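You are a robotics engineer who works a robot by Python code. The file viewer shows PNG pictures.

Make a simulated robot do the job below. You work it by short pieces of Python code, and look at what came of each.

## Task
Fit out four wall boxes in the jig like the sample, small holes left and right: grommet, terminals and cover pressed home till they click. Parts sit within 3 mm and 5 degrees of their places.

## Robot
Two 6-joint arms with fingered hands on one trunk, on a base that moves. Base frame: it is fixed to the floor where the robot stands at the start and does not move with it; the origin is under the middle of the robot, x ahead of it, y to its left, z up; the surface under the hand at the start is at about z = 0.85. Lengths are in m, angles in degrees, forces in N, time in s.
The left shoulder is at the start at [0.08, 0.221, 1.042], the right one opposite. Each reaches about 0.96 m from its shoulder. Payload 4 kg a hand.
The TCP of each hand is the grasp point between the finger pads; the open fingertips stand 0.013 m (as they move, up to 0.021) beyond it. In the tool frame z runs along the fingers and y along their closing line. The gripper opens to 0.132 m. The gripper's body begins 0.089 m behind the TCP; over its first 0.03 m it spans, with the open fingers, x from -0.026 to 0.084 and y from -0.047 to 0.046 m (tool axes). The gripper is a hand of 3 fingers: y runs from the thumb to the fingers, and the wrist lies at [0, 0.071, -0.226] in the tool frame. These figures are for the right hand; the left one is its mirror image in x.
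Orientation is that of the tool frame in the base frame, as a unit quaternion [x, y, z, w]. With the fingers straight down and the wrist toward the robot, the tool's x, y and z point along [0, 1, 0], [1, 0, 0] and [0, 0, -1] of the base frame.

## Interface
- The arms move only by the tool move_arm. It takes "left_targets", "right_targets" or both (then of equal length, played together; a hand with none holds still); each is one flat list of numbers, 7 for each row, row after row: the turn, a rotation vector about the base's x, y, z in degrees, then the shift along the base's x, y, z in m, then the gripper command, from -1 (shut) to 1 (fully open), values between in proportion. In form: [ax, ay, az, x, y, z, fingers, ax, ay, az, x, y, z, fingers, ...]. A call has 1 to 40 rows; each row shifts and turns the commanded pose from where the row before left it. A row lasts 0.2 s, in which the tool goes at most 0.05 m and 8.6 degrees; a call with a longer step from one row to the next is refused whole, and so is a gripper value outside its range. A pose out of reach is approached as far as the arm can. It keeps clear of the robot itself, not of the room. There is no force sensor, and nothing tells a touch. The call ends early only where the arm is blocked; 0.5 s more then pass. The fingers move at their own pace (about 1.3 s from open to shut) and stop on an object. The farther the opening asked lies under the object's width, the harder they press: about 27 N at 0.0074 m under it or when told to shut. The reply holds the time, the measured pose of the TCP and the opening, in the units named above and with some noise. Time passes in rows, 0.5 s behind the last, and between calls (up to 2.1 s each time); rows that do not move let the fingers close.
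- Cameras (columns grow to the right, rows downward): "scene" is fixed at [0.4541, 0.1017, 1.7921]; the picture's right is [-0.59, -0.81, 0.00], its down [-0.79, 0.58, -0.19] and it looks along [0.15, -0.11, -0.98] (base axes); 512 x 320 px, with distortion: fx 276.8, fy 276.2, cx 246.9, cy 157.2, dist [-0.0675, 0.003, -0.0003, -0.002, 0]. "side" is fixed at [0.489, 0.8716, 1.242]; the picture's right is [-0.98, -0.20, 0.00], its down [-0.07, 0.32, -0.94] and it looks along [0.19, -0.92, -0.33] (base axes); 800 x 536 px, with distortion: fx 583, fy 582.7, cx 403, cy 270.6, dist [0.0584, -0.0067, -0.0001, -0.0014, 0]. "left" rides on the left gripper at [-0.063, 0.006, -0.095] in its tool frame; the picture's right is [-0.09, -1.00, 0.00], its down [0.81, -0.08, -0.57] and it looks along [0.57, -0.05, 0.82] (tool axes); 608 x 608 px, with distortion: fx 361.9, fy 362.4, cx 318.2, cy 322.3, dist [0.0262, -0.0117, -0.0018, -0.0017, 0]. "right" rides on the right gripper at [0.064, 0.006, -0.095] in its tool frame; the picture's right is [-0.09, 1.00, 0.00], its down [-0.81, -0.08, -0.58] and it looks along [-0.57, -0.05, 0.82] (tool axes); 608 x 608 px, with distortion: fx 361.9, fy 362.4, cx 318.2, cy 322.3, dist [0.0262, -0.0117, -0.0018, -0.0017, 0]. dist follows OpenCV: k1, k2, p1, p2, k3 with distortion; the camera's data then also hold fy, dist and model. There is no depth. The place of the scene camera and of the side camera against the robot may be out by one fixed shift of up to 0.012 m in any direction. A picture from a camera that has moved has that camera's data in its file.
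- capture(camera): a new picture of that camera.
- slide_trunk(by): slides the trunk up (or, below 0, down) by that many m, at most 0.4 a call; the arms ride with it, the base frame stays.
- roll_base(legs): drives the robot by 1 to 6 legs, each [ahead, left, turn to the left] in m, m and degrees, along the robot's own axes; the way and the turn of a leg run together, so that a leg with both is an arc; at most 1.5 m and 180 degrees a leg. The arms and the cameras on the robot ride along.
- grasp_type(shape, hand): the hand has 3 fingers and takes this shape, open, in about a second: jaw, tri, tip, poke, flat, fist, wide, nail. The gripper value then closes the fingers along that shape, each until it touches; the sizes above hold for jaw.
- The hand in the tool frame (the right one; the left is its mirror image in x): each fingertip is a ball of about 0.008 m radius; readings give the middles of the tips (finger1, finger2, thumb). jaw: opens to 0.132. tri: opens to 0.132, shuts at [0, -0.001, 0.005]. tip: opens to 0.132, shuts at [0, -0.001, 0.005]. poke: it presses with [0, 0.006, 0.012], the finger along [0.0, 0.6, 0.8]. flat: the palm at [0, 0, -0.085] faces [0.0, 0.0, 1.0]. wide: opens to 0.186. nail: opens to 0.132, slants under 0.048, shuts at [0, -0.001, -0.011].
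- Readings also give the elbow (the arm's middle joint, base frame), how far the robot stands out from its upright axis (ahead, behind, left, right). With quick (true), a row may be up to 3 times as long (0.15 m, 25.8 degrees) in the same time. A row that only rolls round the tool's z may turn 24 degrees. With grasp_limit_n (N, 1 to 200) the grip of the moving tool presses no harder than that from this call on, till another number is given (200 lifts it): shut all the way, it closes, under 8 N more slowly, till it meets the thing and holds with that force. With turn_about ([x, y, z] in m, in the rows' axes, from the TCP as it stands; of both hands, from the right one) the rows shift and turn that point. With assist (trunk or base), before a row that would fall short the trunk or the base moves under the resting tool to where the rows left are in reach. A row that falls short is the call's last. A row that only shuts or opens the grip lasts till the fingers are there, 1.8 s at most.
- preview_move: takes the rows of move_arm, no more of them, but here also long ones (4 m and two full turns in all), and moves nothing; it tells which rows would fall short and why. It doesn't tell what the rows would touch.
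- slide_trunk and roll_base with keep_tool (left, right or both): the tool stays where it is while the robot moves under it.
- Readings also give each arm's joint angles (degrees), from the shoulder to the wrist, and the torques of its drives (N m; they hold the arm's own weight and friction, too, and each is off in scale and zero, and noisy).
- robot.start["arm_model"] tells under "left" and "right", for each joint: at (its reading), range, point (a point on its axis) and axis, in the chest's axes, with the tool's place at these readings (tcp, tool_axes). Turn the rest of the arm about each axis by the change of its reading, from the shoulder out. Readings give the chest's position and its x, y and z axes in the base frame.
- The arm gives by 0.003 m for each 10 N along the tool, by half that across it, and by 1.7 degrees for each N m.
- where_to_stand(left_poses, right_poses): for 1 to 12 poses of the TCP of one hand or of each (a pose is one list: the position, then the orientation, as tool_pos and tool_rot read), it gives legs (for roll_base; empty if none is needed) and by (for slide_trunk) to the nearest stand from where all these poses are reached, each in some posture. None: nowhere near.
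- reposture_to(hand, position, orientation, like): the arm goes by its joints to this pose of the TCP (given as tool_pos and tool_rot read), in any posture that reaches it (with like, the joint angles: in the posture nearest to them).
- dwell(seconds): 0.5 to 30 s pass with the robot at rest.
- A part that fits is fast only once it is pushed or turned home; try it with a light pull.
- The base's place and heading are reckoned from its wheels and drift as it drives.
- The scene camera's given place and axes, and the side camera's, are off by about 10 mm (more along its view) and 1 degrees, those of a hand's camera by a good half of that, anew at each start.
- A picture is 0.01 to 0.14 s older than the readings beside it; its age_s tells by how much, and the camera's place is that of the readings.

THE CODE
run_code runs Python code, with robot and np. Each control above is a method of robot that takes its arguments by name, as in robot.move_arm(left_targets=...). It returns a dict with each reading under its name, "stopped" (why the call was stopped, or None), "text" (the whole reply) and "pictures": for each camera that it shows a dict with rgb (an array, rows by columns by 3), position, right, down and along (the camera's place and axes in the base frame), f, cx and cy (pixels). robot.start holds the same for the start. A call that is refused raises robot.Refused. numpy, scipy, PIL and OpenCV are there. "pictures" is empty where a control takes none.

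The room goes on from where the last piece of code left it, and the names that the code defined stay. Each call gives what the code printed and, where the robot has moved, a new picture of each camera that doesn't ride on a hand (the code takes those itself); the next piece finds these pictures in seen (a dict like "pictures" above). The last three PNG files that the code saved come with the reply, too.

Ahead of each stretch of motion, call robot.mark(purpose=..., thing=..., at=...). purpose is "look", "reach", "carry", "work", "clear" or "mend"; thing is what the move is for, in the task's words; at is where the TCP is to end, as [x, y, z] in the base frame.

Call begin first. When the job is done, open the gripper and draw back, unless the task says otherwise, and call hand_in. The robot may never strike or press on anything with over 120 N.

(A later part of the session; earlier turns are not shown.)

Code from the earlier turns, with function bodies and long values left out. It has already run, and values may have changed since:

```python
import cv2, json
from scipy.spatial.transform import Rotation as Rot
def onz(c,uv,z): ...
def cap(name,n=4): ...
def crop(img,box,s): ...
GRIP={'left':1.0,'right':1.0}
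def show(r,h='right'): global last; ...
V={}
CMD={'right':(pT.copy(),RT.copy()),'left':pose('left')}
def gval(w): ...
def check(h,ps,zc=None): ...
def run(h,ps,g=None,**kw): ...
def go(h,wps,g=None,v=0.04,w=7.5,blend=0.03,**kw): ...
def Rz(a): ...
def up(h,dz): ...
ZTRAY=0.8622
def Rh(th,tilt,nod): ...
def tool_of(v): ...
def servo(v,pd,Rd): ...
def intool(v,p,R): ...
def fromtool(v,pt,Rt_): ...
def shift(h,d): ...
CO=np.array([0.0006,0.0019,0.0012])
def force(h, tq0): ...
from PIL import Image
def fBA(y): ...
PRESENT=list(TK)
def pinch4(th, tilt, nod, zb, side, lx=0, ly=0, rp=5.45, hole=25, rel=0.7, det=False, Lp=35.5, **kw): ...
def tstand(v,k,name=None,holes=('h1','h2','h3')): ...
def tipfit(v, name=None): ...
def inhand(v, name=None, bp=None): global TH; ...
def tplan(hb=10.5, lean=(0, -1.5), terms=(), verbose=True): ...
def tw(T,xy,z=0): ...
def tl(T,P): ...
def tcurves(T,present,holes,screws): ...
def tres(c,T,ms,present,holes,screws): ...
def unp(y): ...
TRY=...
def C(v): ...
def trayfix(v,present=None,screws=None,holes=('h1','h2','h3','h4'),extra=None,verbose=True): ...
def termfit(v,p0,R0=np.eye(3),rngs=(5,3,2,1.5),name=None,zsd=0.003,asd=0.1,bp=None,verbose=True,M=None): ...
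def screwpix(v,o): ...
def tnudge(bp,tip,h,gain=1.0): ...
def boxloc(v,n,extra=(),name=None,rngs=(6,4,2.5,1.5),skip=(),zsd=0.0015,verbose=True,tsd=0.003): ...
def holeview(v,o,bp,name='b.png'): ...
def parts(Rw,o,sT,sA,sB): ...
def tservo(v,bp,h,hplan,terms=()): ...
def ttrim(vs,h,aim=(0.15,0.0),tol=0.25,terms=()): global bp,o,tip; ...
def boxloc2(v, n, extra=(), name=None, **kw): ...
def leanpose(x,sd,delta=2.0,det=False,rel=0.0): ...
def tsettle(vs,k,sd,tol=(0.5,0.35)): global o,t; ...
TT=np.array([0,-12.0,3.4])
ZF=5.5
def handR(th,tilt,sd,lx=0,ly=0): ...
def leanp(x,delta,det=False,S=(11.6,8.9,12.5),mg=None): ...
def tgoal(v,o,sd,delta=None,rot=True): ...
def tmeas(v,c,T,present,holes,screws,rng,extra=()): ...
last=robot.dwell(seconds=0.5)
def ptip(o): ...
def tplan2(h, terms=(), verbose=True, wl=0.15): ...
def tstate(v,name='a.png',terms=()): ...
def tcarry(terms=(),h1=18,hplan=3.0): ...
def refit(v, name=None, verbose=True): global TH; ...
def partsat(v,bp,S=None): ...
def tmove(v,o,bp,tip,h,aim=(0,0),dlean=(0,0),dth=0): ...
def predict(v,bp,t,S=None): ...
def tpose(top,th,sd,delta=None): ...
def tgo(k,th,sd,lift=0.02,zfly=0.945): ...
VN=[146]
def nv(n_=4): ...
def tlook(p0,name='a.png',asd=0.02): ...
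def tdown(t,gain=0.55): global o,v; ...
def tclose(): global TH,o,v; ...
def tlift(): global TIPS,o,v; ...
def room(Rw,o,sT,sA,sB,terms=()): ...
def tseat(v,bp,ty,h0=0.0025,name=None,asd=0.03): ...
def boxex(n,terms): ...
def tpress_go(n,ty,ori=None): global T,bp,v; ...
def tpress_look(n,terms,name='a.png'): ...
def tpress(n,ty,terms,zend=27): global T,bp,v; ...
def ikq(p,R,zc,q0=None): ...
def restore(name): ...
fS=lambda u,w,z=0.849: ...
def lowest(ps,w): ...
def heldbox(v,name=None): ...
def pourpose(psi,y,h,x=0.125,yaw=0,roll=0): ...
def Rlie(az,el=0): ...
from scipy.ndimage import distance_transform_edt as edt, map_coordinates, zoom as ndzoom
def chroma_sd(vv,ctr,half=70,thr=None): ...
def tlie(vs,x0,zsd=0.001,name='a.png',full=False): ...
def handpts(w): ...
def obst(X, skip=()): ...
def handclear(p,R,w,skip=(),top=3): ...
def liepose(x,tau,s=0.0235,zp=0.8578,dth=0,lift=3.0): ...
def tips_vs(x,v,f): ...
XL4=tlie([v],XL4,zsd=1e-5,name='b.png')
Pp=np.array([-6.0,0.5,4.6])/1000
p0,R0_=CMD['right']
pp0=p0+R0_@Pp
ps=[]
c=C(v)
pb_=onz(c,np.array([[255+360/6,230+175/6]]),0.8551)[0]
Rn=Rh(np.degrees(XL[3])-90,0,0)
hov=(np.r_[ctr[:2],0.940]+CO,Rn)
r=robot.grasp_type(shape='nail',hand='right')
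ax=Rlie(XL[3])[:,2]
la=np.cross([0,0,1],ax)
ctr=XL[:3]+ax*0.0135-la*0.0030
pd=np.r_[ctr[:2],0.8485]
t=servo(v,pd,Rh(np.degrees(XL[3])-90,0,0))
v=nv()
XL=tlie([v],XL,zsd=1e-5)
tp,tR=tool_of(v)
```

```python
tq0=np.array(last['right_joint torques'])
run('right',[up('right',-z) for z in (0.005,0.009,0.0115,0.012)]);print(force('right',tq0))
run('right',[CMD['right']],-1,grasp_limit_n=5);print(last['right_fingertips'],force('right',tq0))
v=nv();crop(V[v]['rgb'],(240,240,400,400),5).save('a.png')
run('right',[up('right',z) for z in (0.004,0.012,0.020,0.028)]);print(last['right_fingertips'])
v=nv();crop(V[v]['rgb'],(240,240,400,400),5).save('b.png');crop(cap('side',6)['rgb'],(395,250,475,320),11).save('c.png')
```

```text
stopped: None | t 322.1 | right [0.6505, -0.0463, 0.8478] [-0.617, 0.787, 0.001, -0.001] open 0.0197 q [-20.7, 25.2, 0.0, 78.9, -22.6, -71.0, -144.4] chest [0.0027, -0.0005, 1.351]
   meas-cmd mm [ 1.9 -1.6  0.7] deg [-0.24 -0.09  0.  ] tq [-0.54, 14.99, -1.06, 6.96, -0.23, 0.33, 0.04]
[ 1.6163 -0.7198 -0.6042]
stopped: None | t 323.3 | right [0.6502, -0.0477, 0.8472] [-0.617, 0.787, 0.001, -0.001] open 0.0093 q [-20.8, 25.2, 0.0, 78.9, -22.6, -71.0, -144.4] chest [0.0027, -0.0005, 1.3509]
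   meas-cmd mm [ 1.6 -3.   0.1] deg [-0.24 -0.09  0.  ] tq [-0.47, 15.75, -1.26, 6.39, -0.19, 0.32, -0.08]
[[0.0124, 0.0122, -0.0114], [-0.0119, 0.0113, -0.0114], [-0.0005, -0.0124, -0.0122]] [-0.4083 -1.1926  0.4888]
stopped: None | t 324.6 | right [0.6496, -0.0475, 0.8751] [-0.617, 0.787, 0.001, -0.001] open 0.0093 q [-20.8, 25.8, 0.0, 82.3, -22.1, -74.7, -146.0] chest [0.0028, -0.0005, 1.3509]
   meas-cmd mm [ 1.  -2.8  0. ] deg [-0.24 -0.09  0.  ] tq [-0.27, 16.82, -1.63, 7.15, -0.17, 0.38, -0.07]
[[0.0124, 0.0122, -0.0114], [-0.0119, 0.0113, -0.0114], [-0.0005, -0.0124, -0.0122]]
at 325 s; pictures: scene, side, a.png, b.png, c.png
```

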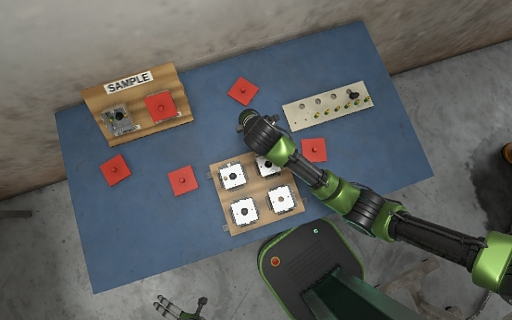

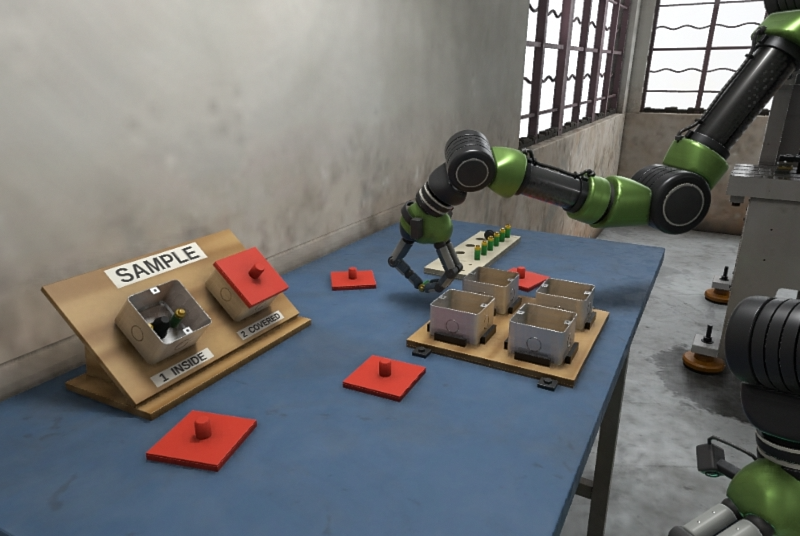

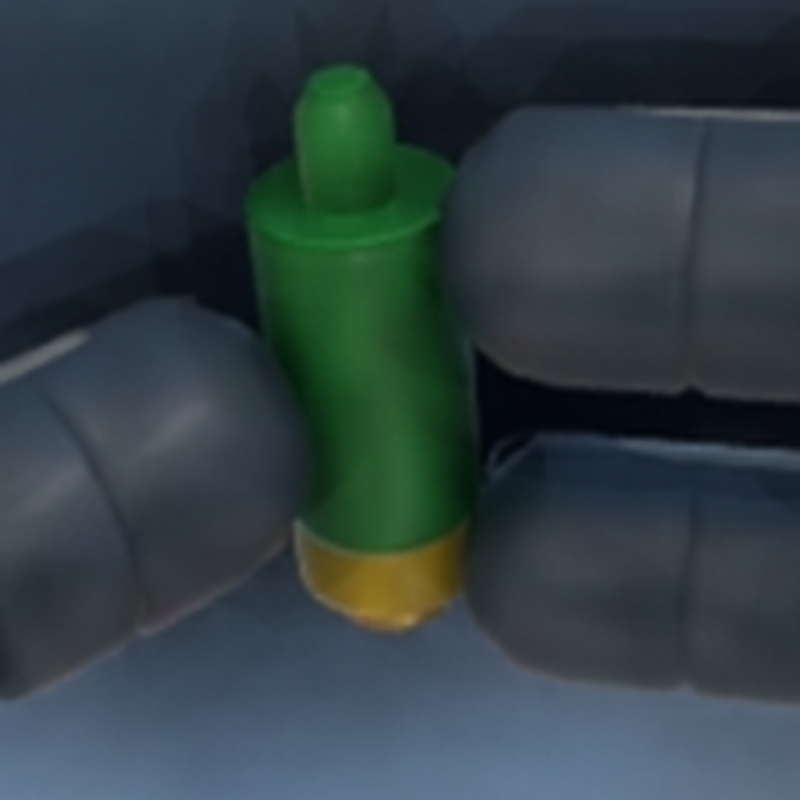

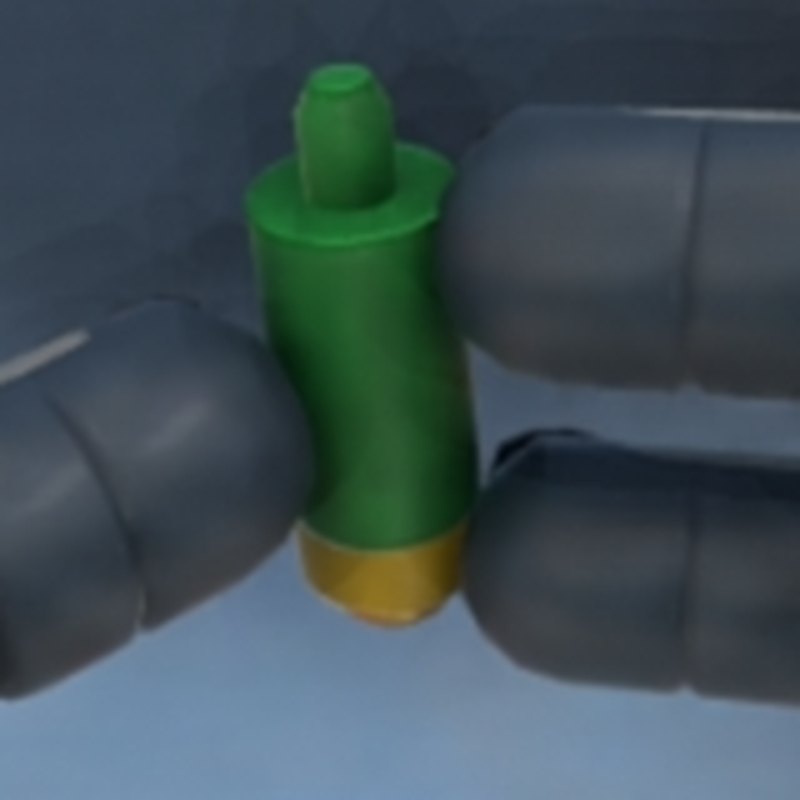

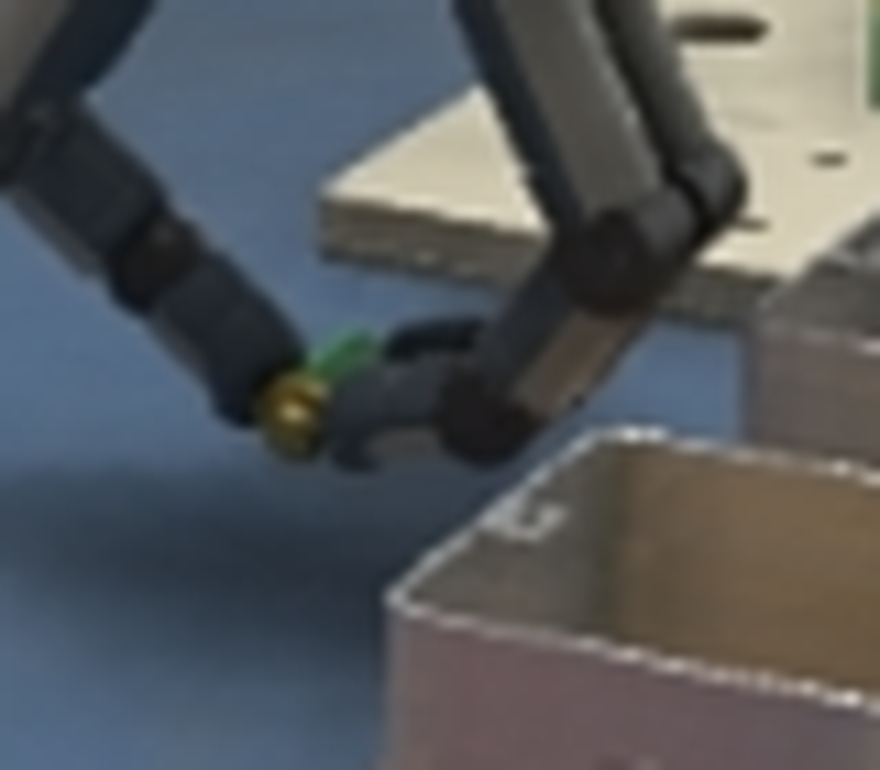

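```python
def tlie_in(v,x0,**kw):
    # outline fit without the finger mask (nail shape): the robust loss drops the hidden parts
    rd=V[v]['read'];keep=rd['right_fingertips'];rd['right_fingertips']=[[0,0,0],[0,0,0],[0,1,0]]
    try: return tlie([v],x0,**kw)
    finally: rd['right_fingertips']=keep
va='v%d'%(VN[0]-2);tp,tR=tool_of(va);x0=np.r_[(tp+tR@np.array([0.0139,0,0]))[:2],0.8551,XL[3]]
XA=tlie_in(va,x0,zsd=1e-5,name='a.png');TL=intool(va,XA[:3],Rlie(XA[3]));print(TL[0]*1000,TL[1][:,2])
ut=np.array([np.cos(TRY['yaw']),np.sin(TRY['yaw']),0]);vt=np.cross([0,0,1],ut);print(np.degrees(TRY['yaw']),TRY['ty'],TRY['hy'])
base_w=np.r_[TRY['c'],ZTRAY+0.0061]+ut*(TRY['a']+0.009-0.027)
az_now=np.degrees(np.arctan2(*(CMD['right'][1]@TL[1][:,2])[[1,0]]));Rp=Rz(np.degrees(TRY['yaw'])-az_now)@CMD['right'][1];pp=base_w-Rp@TL[0]
robot.mark(purpose='mend',thing='toppled terminal',at=list(map(float,pp+CO)))
go('right',[(pp+CO+[0,0,0.016],Rp),(pp+CO+[0,0,0.005],Rp)],v=0.025,blend=0.008)
v=nv();Image.fromarray(np.clip(V[v]['rgb'],0,255).astype(np.uint8)).save('b.png')
trayfix(v,PRESENT);o_=fromtool(v,*TL);print('overhang %.1f lateral %.1f above tray %.1f'%(((o_[0]+o_[1][:,2]*0.027-np.r_[TRY['c'],0])@ut-TRY['a'])*1000,(o_[0]-np.r_[TRY['c'],0])@vt*1000,(o_[0][2]-ZTRAY-0.0061)*1000))
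```

```text
base [ 0.6453 -0.0633  0.8551] az of head 75.8 el -0.0 res 0.71 n 178 grow 0.71
[15.0913 -0.1975 -8.616 ] [-1.     -0.0087 -0.0001]
73.19596126117182 0.024 -0.026
ik err 0.0000 min [ -20.   18.   83.  -21.  -76. -158.] max [  -6.   25.   94.  -15.  -74. -147.]
stopped: None | t 326.7 | right [0.6285, -0.1904, 0.8649] [-0.601, 0.799, 0.004, -0.001] open 0.0092 q [-5.8, 17.6, 0.0, 93.3, -14.3, -73.6, -158.6] chest [0.0004, 0.0001, 1.3509]
   meas-cmd mm [ 1.  -2.1 -1. ] deg [0.03 0.13 0.2 ] tq [0.47, 13.98, -1.08, 7.18, -0.26, 0.59, -0.03]
v179 fix [ 1.11  0.81 -0.46] [ 0.08  0.1  -0.07] ['e+', 'e-', 'h1', 'st1', 'st2'] 0.11
overhang 8.7 lateral -2.0 above tray 4.4
at 327 s; pictures: scene, side, a.png, b.png
```

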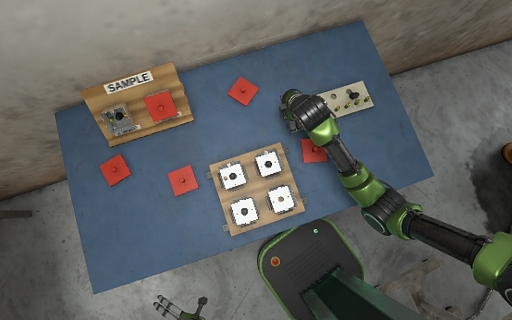

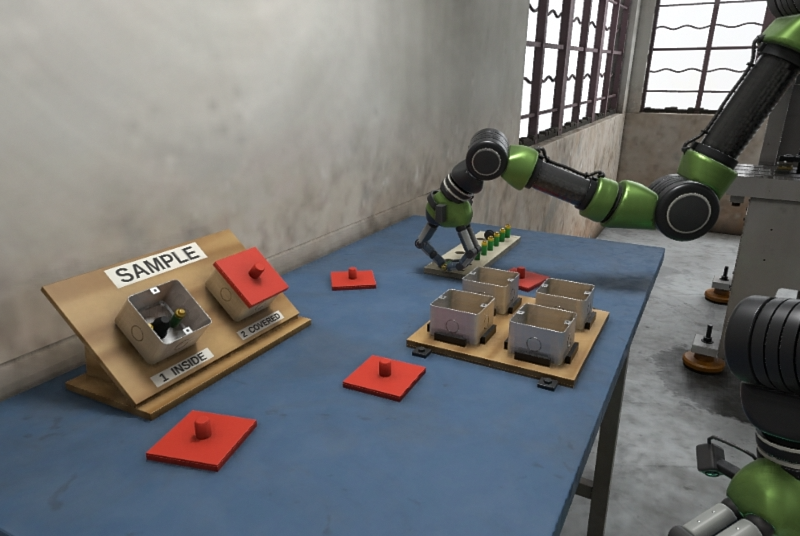

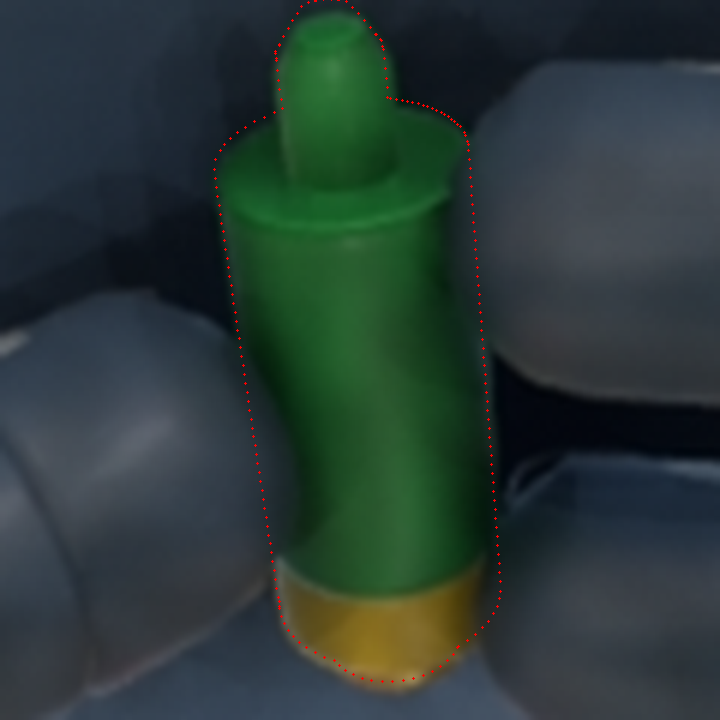

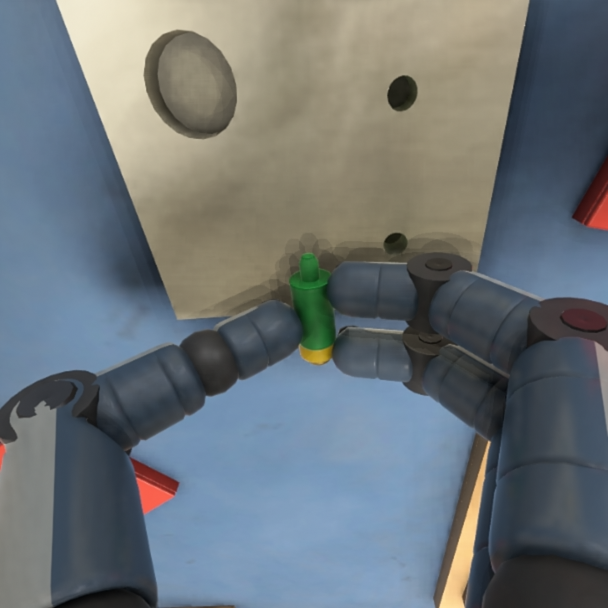

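```python
tq0=np.array(last['right_joint torques'])
run('right',[shift('right',-ut*0.0007+[0,0,-z]) for z in (0.0025,0.0043,0.0046)]);print(force('right',tq0))
run('right',[CMD['right']],gval(0.020))
v=nv();trayfix(v,PRESENT);XB=tlie_in(v,np.r_[o_[0][:2],ZTRAY+0.0061,TRY['yaw']],zsd=1e-5,name='a.png')
print('overhang %.1f'%(((XB[:3]+Rlie(XB[3])[:,2]*0.027-np.r_[TRY['c'],0])@ut-TRY['a'])*1000))
```

```text
stopped: None | t 327.4 | right [0.6295, -0.1919, 0.8618] [-0.601, 0.799, 0.004, -0.001] open 0.0092 q [-5.6, 17.5, 0.0, 92.9, -14.2, -73.0, -158.6] chest [0.0004, 0.0, 1.3509]
   meas-cmd mm [ 2.2 -2.9  0.5] deg [0.03 0.13 0.2 ] tq [0.58, 13.35, -1.58, 6.8, -0.03, 0.54, -0.13]
[0.1013 0.0609 1.0079]
stopped: None | t 328.6 | right [0.6294, -0.192, 0.8618] [-0.601, 0.799, 0.004, -0.001] open 0.0203 q [-5.6, 17.5, 0.0, 92.9, -14.2, -73.0, -158.6] chest [0.0003, 0.0, 1.3509]
   meas-cmd mm [ 2.1 -3.   0.5] deg [0.03 0.13 0.2 ] tq [0.28, 14.17, -1.2, 7.38, -0.1, 0.49, -0.04]
v180 fix [ 0.98  0.85 -0.8 ] [0.01 0.05 0.06] ['e+', 'e-', 'h1', 'st2'] 0.16
   base [ 0.624  -0.2101  0.8683] az of head 74.0 el -0.0 res 1.45 n 179 grow -0.77
overhang 4.3
at 329 s; pictures: scene, side, a.png
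```

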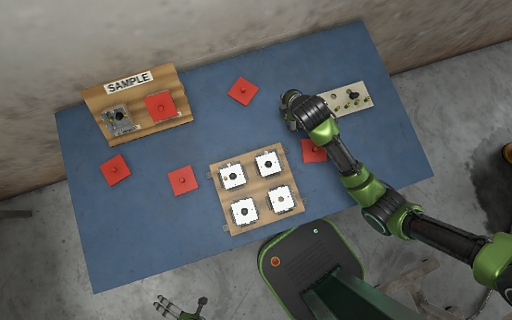

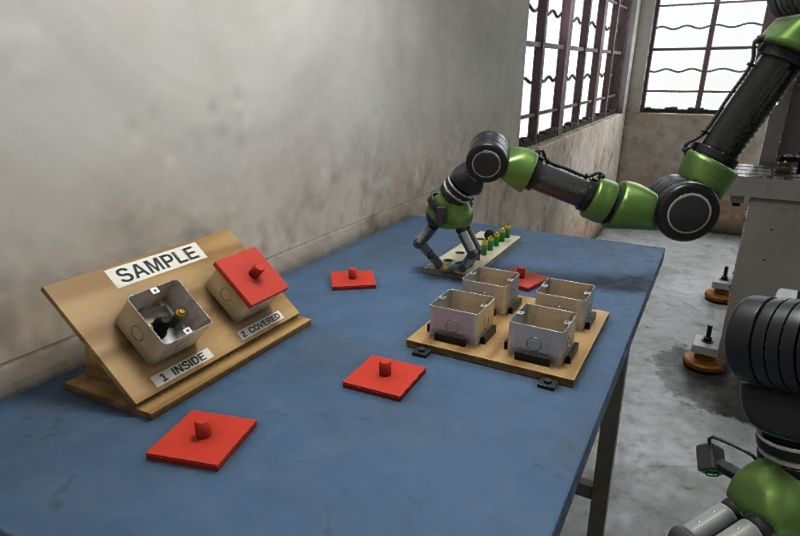

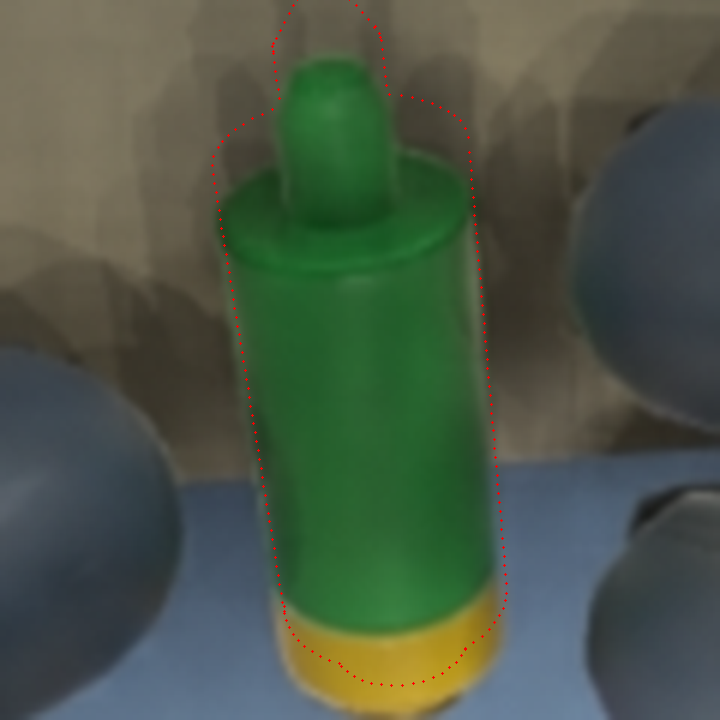

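```python
def chroma_sd(vv,ctr,half=70,thr=None):
    im=C(vv)['rgb'];x0,y0=np.clip(np.array(ctr).astype(int)-half,0,608-2*half);sub=im[y0:y0+2*half,x0:x0+2*half].astype(np.float32)
    s=(sub[...,1]-(sub[...,2]+sub[...,0])/2)/(sub.sum(2)/3+15);s=cv2.resize(s,None,fx=4,fy=4,interpolation=cv2.INTER_CUBIC);m=s>(0.24 if thr is None else thr)
    sdf=(edt(~m)-edt(m))/4;return lambda uv:map_coordinates(sdf,[(uv[:,1]-y0+.5)*4-.5,(uv[:,0]-x0+.5)*4-.5],order=1,mode='nearest')
TPR=[(0.0016,-0.0069),(0.0026,-0.0045),(0.0026,0),(0.0061,0),(0.0061,0.027),(0.0037,0.027),(0.0037,0.0302)]
XB=tlie_in(v,np.r_[o_[0][:2],ZTRAY+0.0061,TRY['yaw']],zsd=1e-5,name='b.png')
ovh=lambda X:((X[:3]+Rlie(X[3])[:,2]*0.027-np.r_[TRY['c'],0])@ut-TRY['a'])*1000
print('overhang %.1f'%ovh(XB))
def edgepose(X,s=0.0242,dz=0.001,dth=4):
    ax=Rlie(X[3])[:,2];R0,_,P=handR(0,-2,1);d=R0@(np.array([12,11.5,ZF])-TT);az=np.degrees(np.arctan2(d[1],d[0]))
    R=Rz(np.degrees(X[3])+90+dth-az)@R0;return X[:3]+ax*s+[0,0,dz]-R@P/1000,R
pe,Re=edgepose(XB);print('heading',np.degrees(np.arctan2(-Re[1,1],-Re[0,1])),ikq(pe,Re,1.351),handclear(pe,Re,0.0155))
robot.mark(purpose='mend',thing='toppled terminal',at=list(map(float,pe+CO)))
go('right',[up('right',0.015),(pe+CO+[0,0,0.032],Re)],v=0.015,blend=0.005)
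r=robot.grasp_type(shape='tip',hand='right');show(r);GRIP['right']=1.0
run('right',[(pe+CO+[0,0,z],Re) for z in (0.032,0.031,0.029,0.026,0.022,0.018,0.015)],gval(0.0155),grasp_limit_n=2.5)
v=nv();trayfix(v,PRESENT);XB=tlie([v],XB,zsd=1e-5);print('overhang %.1f'%ovh(XB))
```

```text
base [ 0.6251 -0.2077  0.8683] az of head 74.0 el -0.0 res 0.24 n 170 grow 0.80
overhang 6.8
heading -38.97679813155894 ok [-8, 24, 86, -25, -85, -136] el 1.02 [(-2.1, 'tray'), (10.0, 'table'), (53.8, 'jig')]
ik err 0.0000 min [  -8.   18.   89.  -25.  -89. -158.] max [  -6.   25.   94.  -14.  -74. -138.]
stopped: None | t 330.3 | right [0.6393, -0.1807, 0.9088] [-0.43, 0.902, 0.037, -0.02] open 0.0206 q [-8.0, 25.5, 0.0, 89.5, -25.1, -89.4, -138.6] chest [0.0006, 0.0001, 1.3509]
   meas-cmd mm [ 2.6 -2.6  1.9] deg [-0.06 -0.14 -0.06] tq [0.73, 15.74, -0.97, 5.89, -0.15, 0.28, 0.01]
stopped: None | t 331.2 | right [0.6393, -0.1809, 0.9087] [-0.431, 0.901, 0.037, -0.02] open 0.1317 q [-8.0, 25.5, 0.0, 89.5, -25.0, -89.4, -138.7] chest [0.0006, 0.0001, 1.3509]
stopped: None | t 335.0 | right [0.638, -0.1798, 0.8888] [-0.431, 0.901, 0.037, -0.021] open 0.0154 q [-8.1, 24.8, 0.0, 87.5, -25.1, -87.0, -137.4] chest [0.0005, 0.0001, 1.3509]
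   meas-cmd mm [ 1.3 -1.7 -1.1] deg [-0.1  -0.03  0.1 ] tq [-0.33, 15.62, -1.47, 6.31, -0.27, 0.41, -0.02]
v181 fix [ 0.07  0.6  -0.86] [-0.15  0.   -0.11] ['e+', 'e-', 'f+', 'h1', 'st1', 'st2'] 0.19
   base [ 0.625  -0.2073  0.8683] az of head 74.0 el -0.0 res 0.24 n 168 grow -0.35
overhang 7.2
at 335 s; pictures: scene, side, b.png, a.png
```

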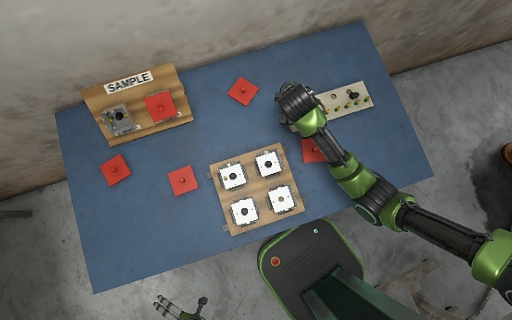

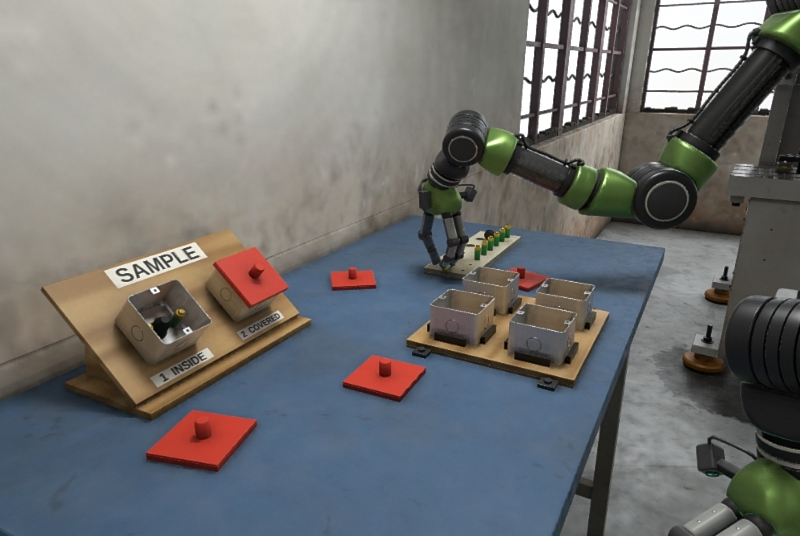

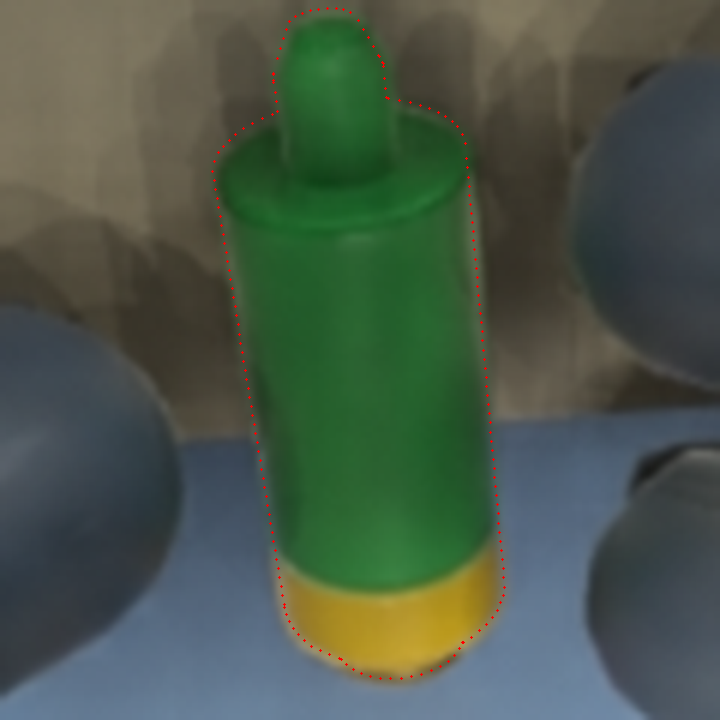

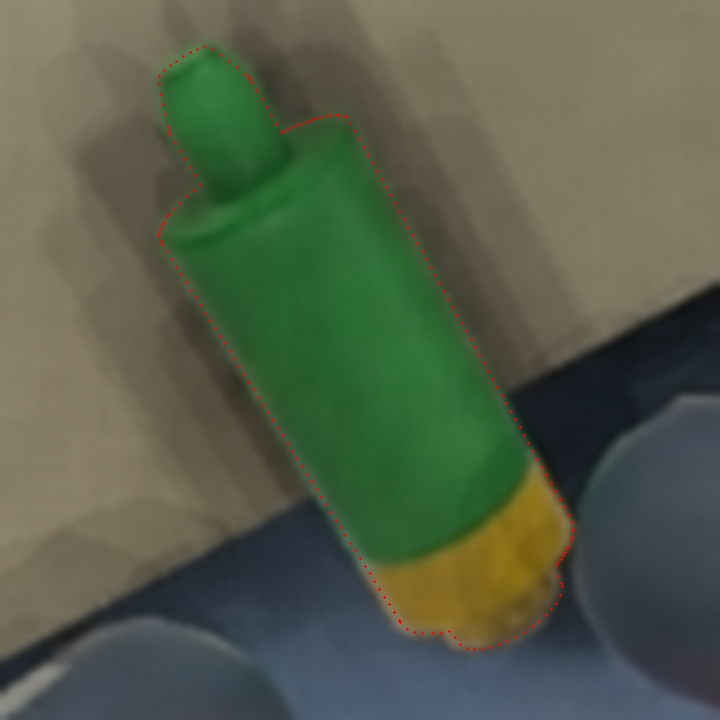

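```python
def edgepose(X,s=0.0243,dz=0.0005,dth=3,lift=3.5):
    ax=Rlie(X[3])[:,2];R0,_,P=handR(0,-2,1);d=R0@(np.array([12,11.5,ZF])-TT);az=np.degrees(np.arctan2(d[1],d[0]))
    R=Rot.from_rotvec(-ax*np.radians(lift)).as_matrix()@Rz(np.degrees(X[3])+90+dth-az)@R0;return X[:3]+ax*s+[0,0,dz]-R@P/1000,R
t=servo(v,*edgepose(XB));print((t[0]-CMD['right'][0])*1000);tq0=np.array(last['right_joint torques'])
run('right',[(t[0]+[0,0,z],t[1]) for z in (0.009,0.004,0.001,0)]);print(force('right',tq0))
v=nv();trayfix(v,PRESENT);XB=tlie([v],XB,zsd=1e-5);f=tipfit(v);tips_vs(XB,v,f)
```

```text
[ -2.2434   1.0835 -14.8665]
stopped: None | t 336.1 | right [0.6367, -0.1801, 0.8784] [-0.423, 0.906, 0.015, 0.006] open 0.016 q [-8.9, 22.0, 0.0, 89.1, -27.4, -83.3, -134.3] chest [0.0003, 0.0002, 1.3516]
   meas-cmd mm [ 2.2 -3.1  3.3] deg [-0.27 -0.55 -0.05] tq [-0.67, 12.16, -1.48, 4.68, 0.14, 0.25, 0.09]
[ 1.078  -0.5806  4.8887]
v182 fix [0.74 0.77 0.26] [-0.1  -0.01  0.02] ['e+', 'e-', 'f+', 'h1', 'st1', 'st2'] 0.13
   base [ 0.6249 -0.2073  0.8683] az of head 73.6 el -0.0 res 0.40 n 179 grow -0.20
   tips A,B,T (y,z) [[15.59, 3.93], [16.02, 5.49], [-16.3, 4.42]] read [ 16.4  16.  -15.8]
    A along 23.9 lateral 15.5 above axis 3.9
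    B along 46.1 lateral 6.3 above axis 3.4
    T along 22.1 lateral -18.6 above axis 4.2
at 336 s; pictures: scene, side, a.png
```

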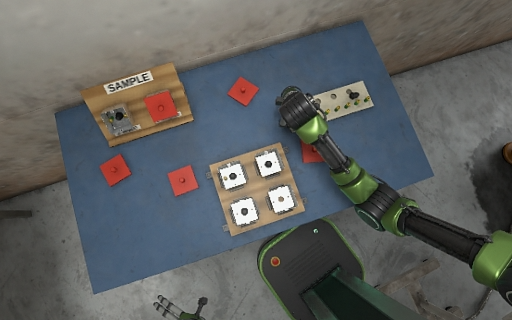

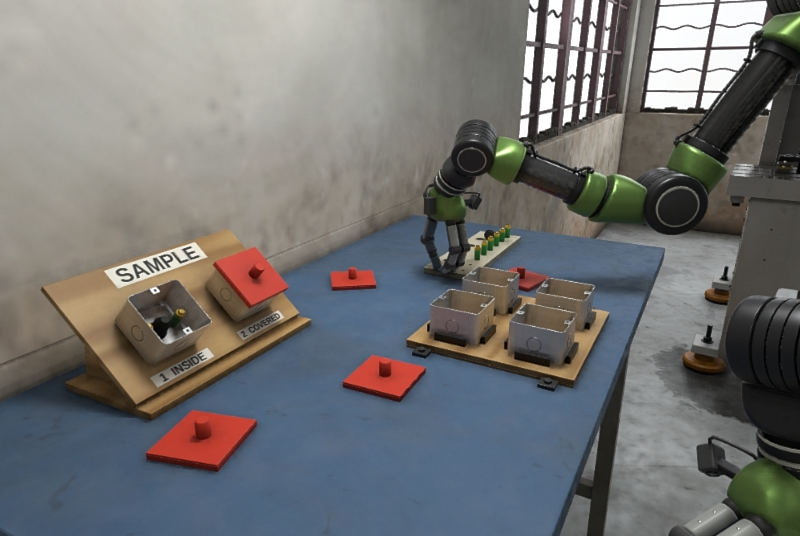

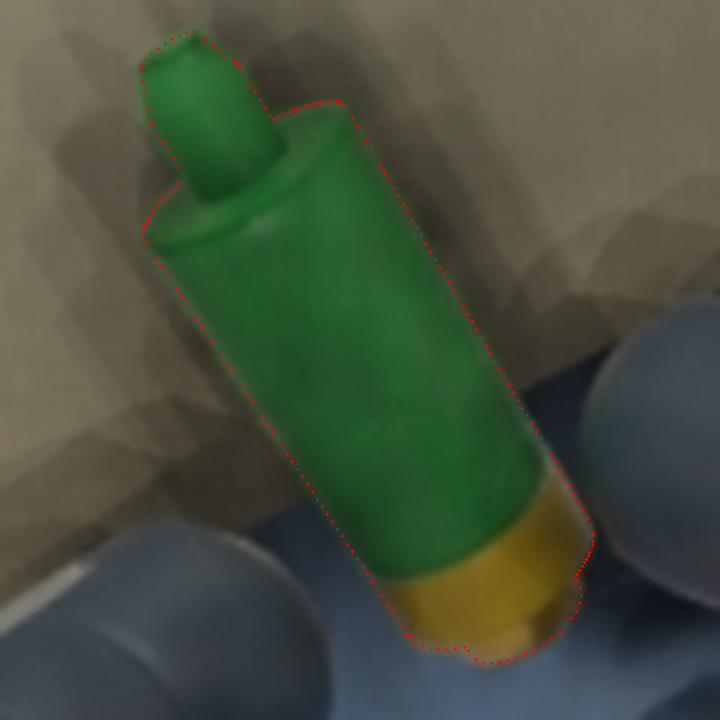

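```python
t=shift('right',np.array([0,0,0.0028]));run('right',[t,t])
run('right',[t]*3,gval(0.0063),grasp_limit_n=2.5)
t=shift('right',ut*0.0034);run('right',[shift('right',ut*0.0017),t])
run('right',[t],gval(0.0155))
v=nv();trayfix(v,PRESENT);XB=tlie([v],XB+np.r_[ut*0.003,0,0],zsd=1e-5);f=tipfit(v);tips_vs(XB,v,f);print('overhang %.1f'%ovh(XB))
```

```text
stopped: None | t 336.9 | right [0.6364, -0.1798, 0.8788] [-0.423, 0.906, 0.017, 0.004] open 0.017 q [-8.8, 22.0, 0.0, 89.3, -27.3, -83.6, -134.4] chest [0.0022, -0.0, 1.3511]
   meas-cmd mm [ 1.9 -2.8  0.9] deg [-0.16 -0.24 -0.05] tq [0.06, 14.48, -1.29, 6.74, -0.26, 0.3, -0.04]
stopped: None | t 338.2 | right [0.6378, -0.1791, 0.8784] [-0.423, 0.906, 0.017, 0.004] open 0.0075 q [-8.9, 21.9, 0.0, 89.3, -27.3, -83.6, -134.4] chest [0.0024, -0.0001, 1.3511]
   meas-cmd mm [ 3.3 -2.1  0.5] deg [-0.16 -0.24 -0.05] tq [0.39, 15.22, -1.4, 6.95, -0.31, 0.44, 0.01]
stopped: None | t 339.1 | right [0.6376, -0.1774, 0.878] [-0.423, 0.906, 0.017, 0.004] open 0.0049 q [-9.2, 22.2, 0.0, 88.9, -27.4, -83.7, -134.1] chest [0.0024, -0.0001, 1.3511]
   meas-cmd mm [ 2.1 -3.7  0.1] deg [-0.16 -0.24 -0.05] tq [-0.44, 15.56, -0.24, 6.33, -0.37, 0.33, 0.0]
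stopped: None | t 340.1 | right [0.6378, -0.1774, 0.8781] [-0.423, 0.906, 0.017, 0.004] open 0.0142 q [-9.2, 22.2, 0.0, 89.0, -27.4, -83.7, -134.1] chest [0.0024, -0.0001, 1.3511]
   meas-cmd mm [ 2.3 -3.7  0.2] deg [-0.16 -0.24 -0.05] tq [-0.45, 14.73, -1.59, 6.45, -0.28, 0.42, 0.01]
v183 fix [ 1.3  -0.57 -0.03] [-0.12  0.   -0.12] ['e+', 'e-', 'f+', 'h1', 'st1'] 0.24
   base [ 0.6272 -0.2046  0.8683] az of head 76.6 el -0.0 res 0.28 n 177 grow -0.22
   tips A,B,T (y,z) [[16.14, 4.82], [14.64, 5.49], [-17.18, 4.63]] read [ 16.1  14.7 -17.2]
    A along 25.5 lateral 16.5 above axis 4.4
    B along 46.3 lateral 4.5 above axis 3.9
    T along 21.3 lateral -18.6 above axis 4.5
overhang 10.5
at 340 s; pictures: scene, side, a.png
```

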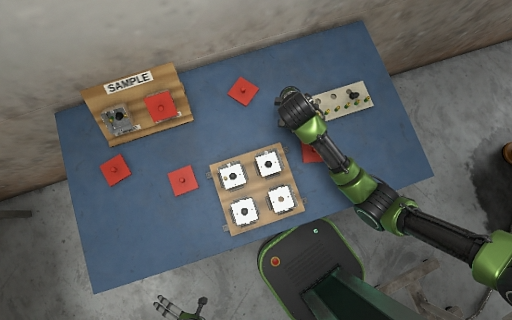

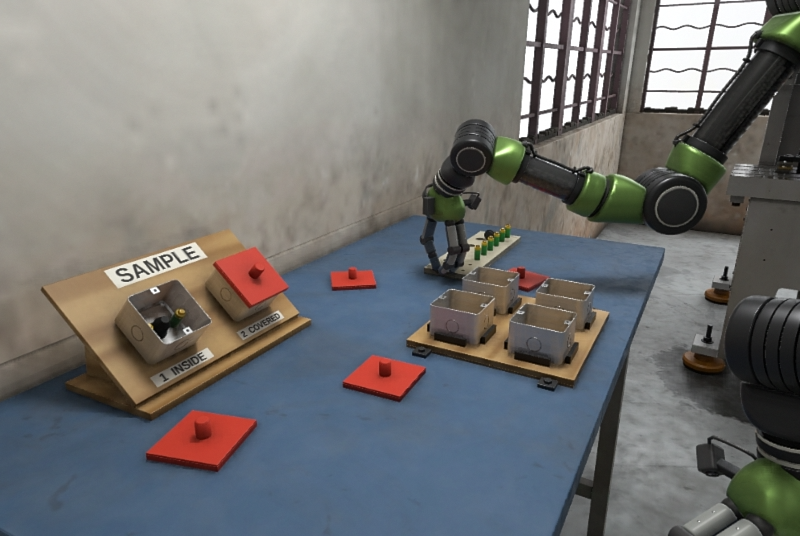

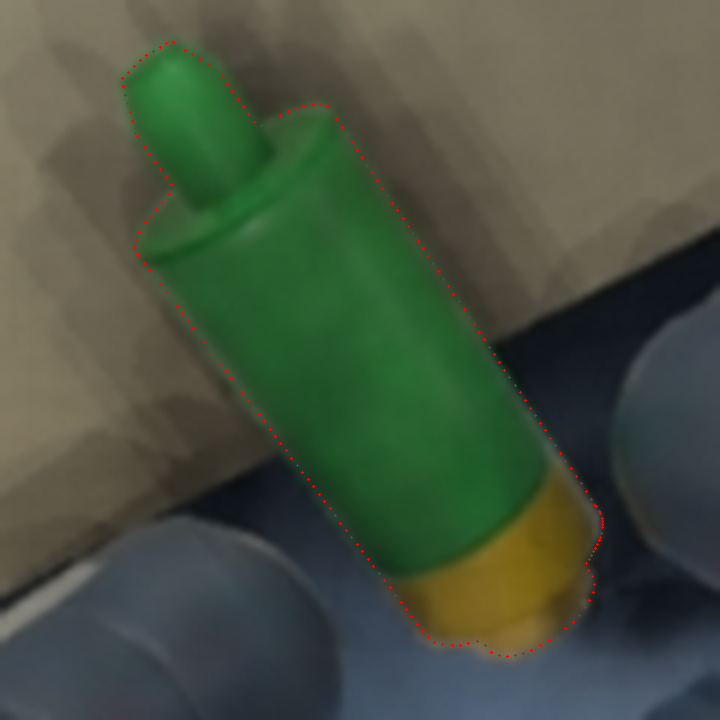

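```python
ax=Rlie(XB[3])[:,2];la=np.cross([0,0,1],ax);tq0=np.array(last['right_joint torques'])
d=ut*0.0013+la*0.0005
run('right',[shift('right',d+[0,0,z]) for z in (0,-0.002,-0.004,-0.004)]);print(force('right',tq0))
v=nv();trayfix(v,PRESENT);XB=tlie([v],XB,zsd=1e-5,name=None);f=tipfit(v);tips_vs(XB,v,f)
tp,tR=tool_of(v);hh=[((tp+tR@np.array(q)/1000)[2]-XB[2])*1000 for q in ((12,12,4.5),(0,-13,3.7))];print(hh)
if np.mean(hh)<2:
    run('right',[CMD['right']]*3,gval(0.0063),grasp_limit_n=2.5)
    v=nv();trayfix(v,PRESENT);XB=tlie([v],XB,zsd=1e-5);f=tipfit(v);tips_vs(XB,v,f)
```

```text
stopped: None | t 341.1 | right [0.6375, -0.1747, 0.8748] [-0.423, 0.906, 0.017, 0.004] open 0.0145 q [-9.4, 22.1, 0.0, 88.5, -27.5, -83.2, -133.7] chest [0.0023, 0.0001, 1.3512]
   meas-cmd mm [ 2.1 -2.3  0.9] deg [-0.16 -0.24 -0.05] tq [0.5, 13.92, -1.5, 6.57, -0.43, 0.32, -0.07]
[ 1.2458  1.648  -0.1571]
v184 fix [ 1.68  0.43 -0.02] [-0.11 -0.01 -0.03] ['e+', 'e-', 'f+', 'h1', 'st1'] 0.26
   base [ 0.6272 -0.2045  0.8683] az of head 76.2 el -0.0 res 0.33 n 186 grow -0.47
   tips A,B,T (y,z) [[16.12, 4.84], [15.03, 5.66], [-17.44, 4.47]] read [ 16.1  14.7 -17.2]
    A along 26.8 lateral 17.3 above axis 0.3
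    B along 47.9 lateral 5.8 above axis -0.2
    T along 22.8 lateral -18.1 above axis 0.5
[np.float64(0.18897294260877828), np.float64(0.6011580403395556)]
stopped: None | t 342.8 | right [0.6375, -0.1751, 0.8745] [-0.423, 0.906, 0.017, 0.004] open 0.0082 q [-9.4, 22.0, 0.0, 88.5, -27.5, -83.2, -133.7] chest [0.0024, -0.0001, 1.3511]
   meas-cmd mm [ 2.1 -2.7  0.6] deg [-0.16 -0.24 -0.05] tq [-0.45, 15.26, -1.03, 6.92, -0.3, 0.37, -0.02]
v185 fix [ 1.61  0.54 -0.01] [-0.14 -0.   -0.05] ['e+', 'e-', 'f+', 'h1', 'st1'] 0.23
   base [ 0.6277 -0.2042  0.8683] az of head 78.6 el -0.0 res 0.19 n 145 grow -0.41
   tips A,B,T (y,z) [[11.93, 4.47], [11.73, 5.58], [-12.75, 3.95]] read [ 12.1  11.3 -11.9]
    A along 24.7 lateral 12.9 above axis -0.1
    B along 45.8 lateral 1.3 above axis -0.6
    T along 23.5 lateral -14.5 above axis 0.3
at 343 s; pictures: scene, side, a.png
```

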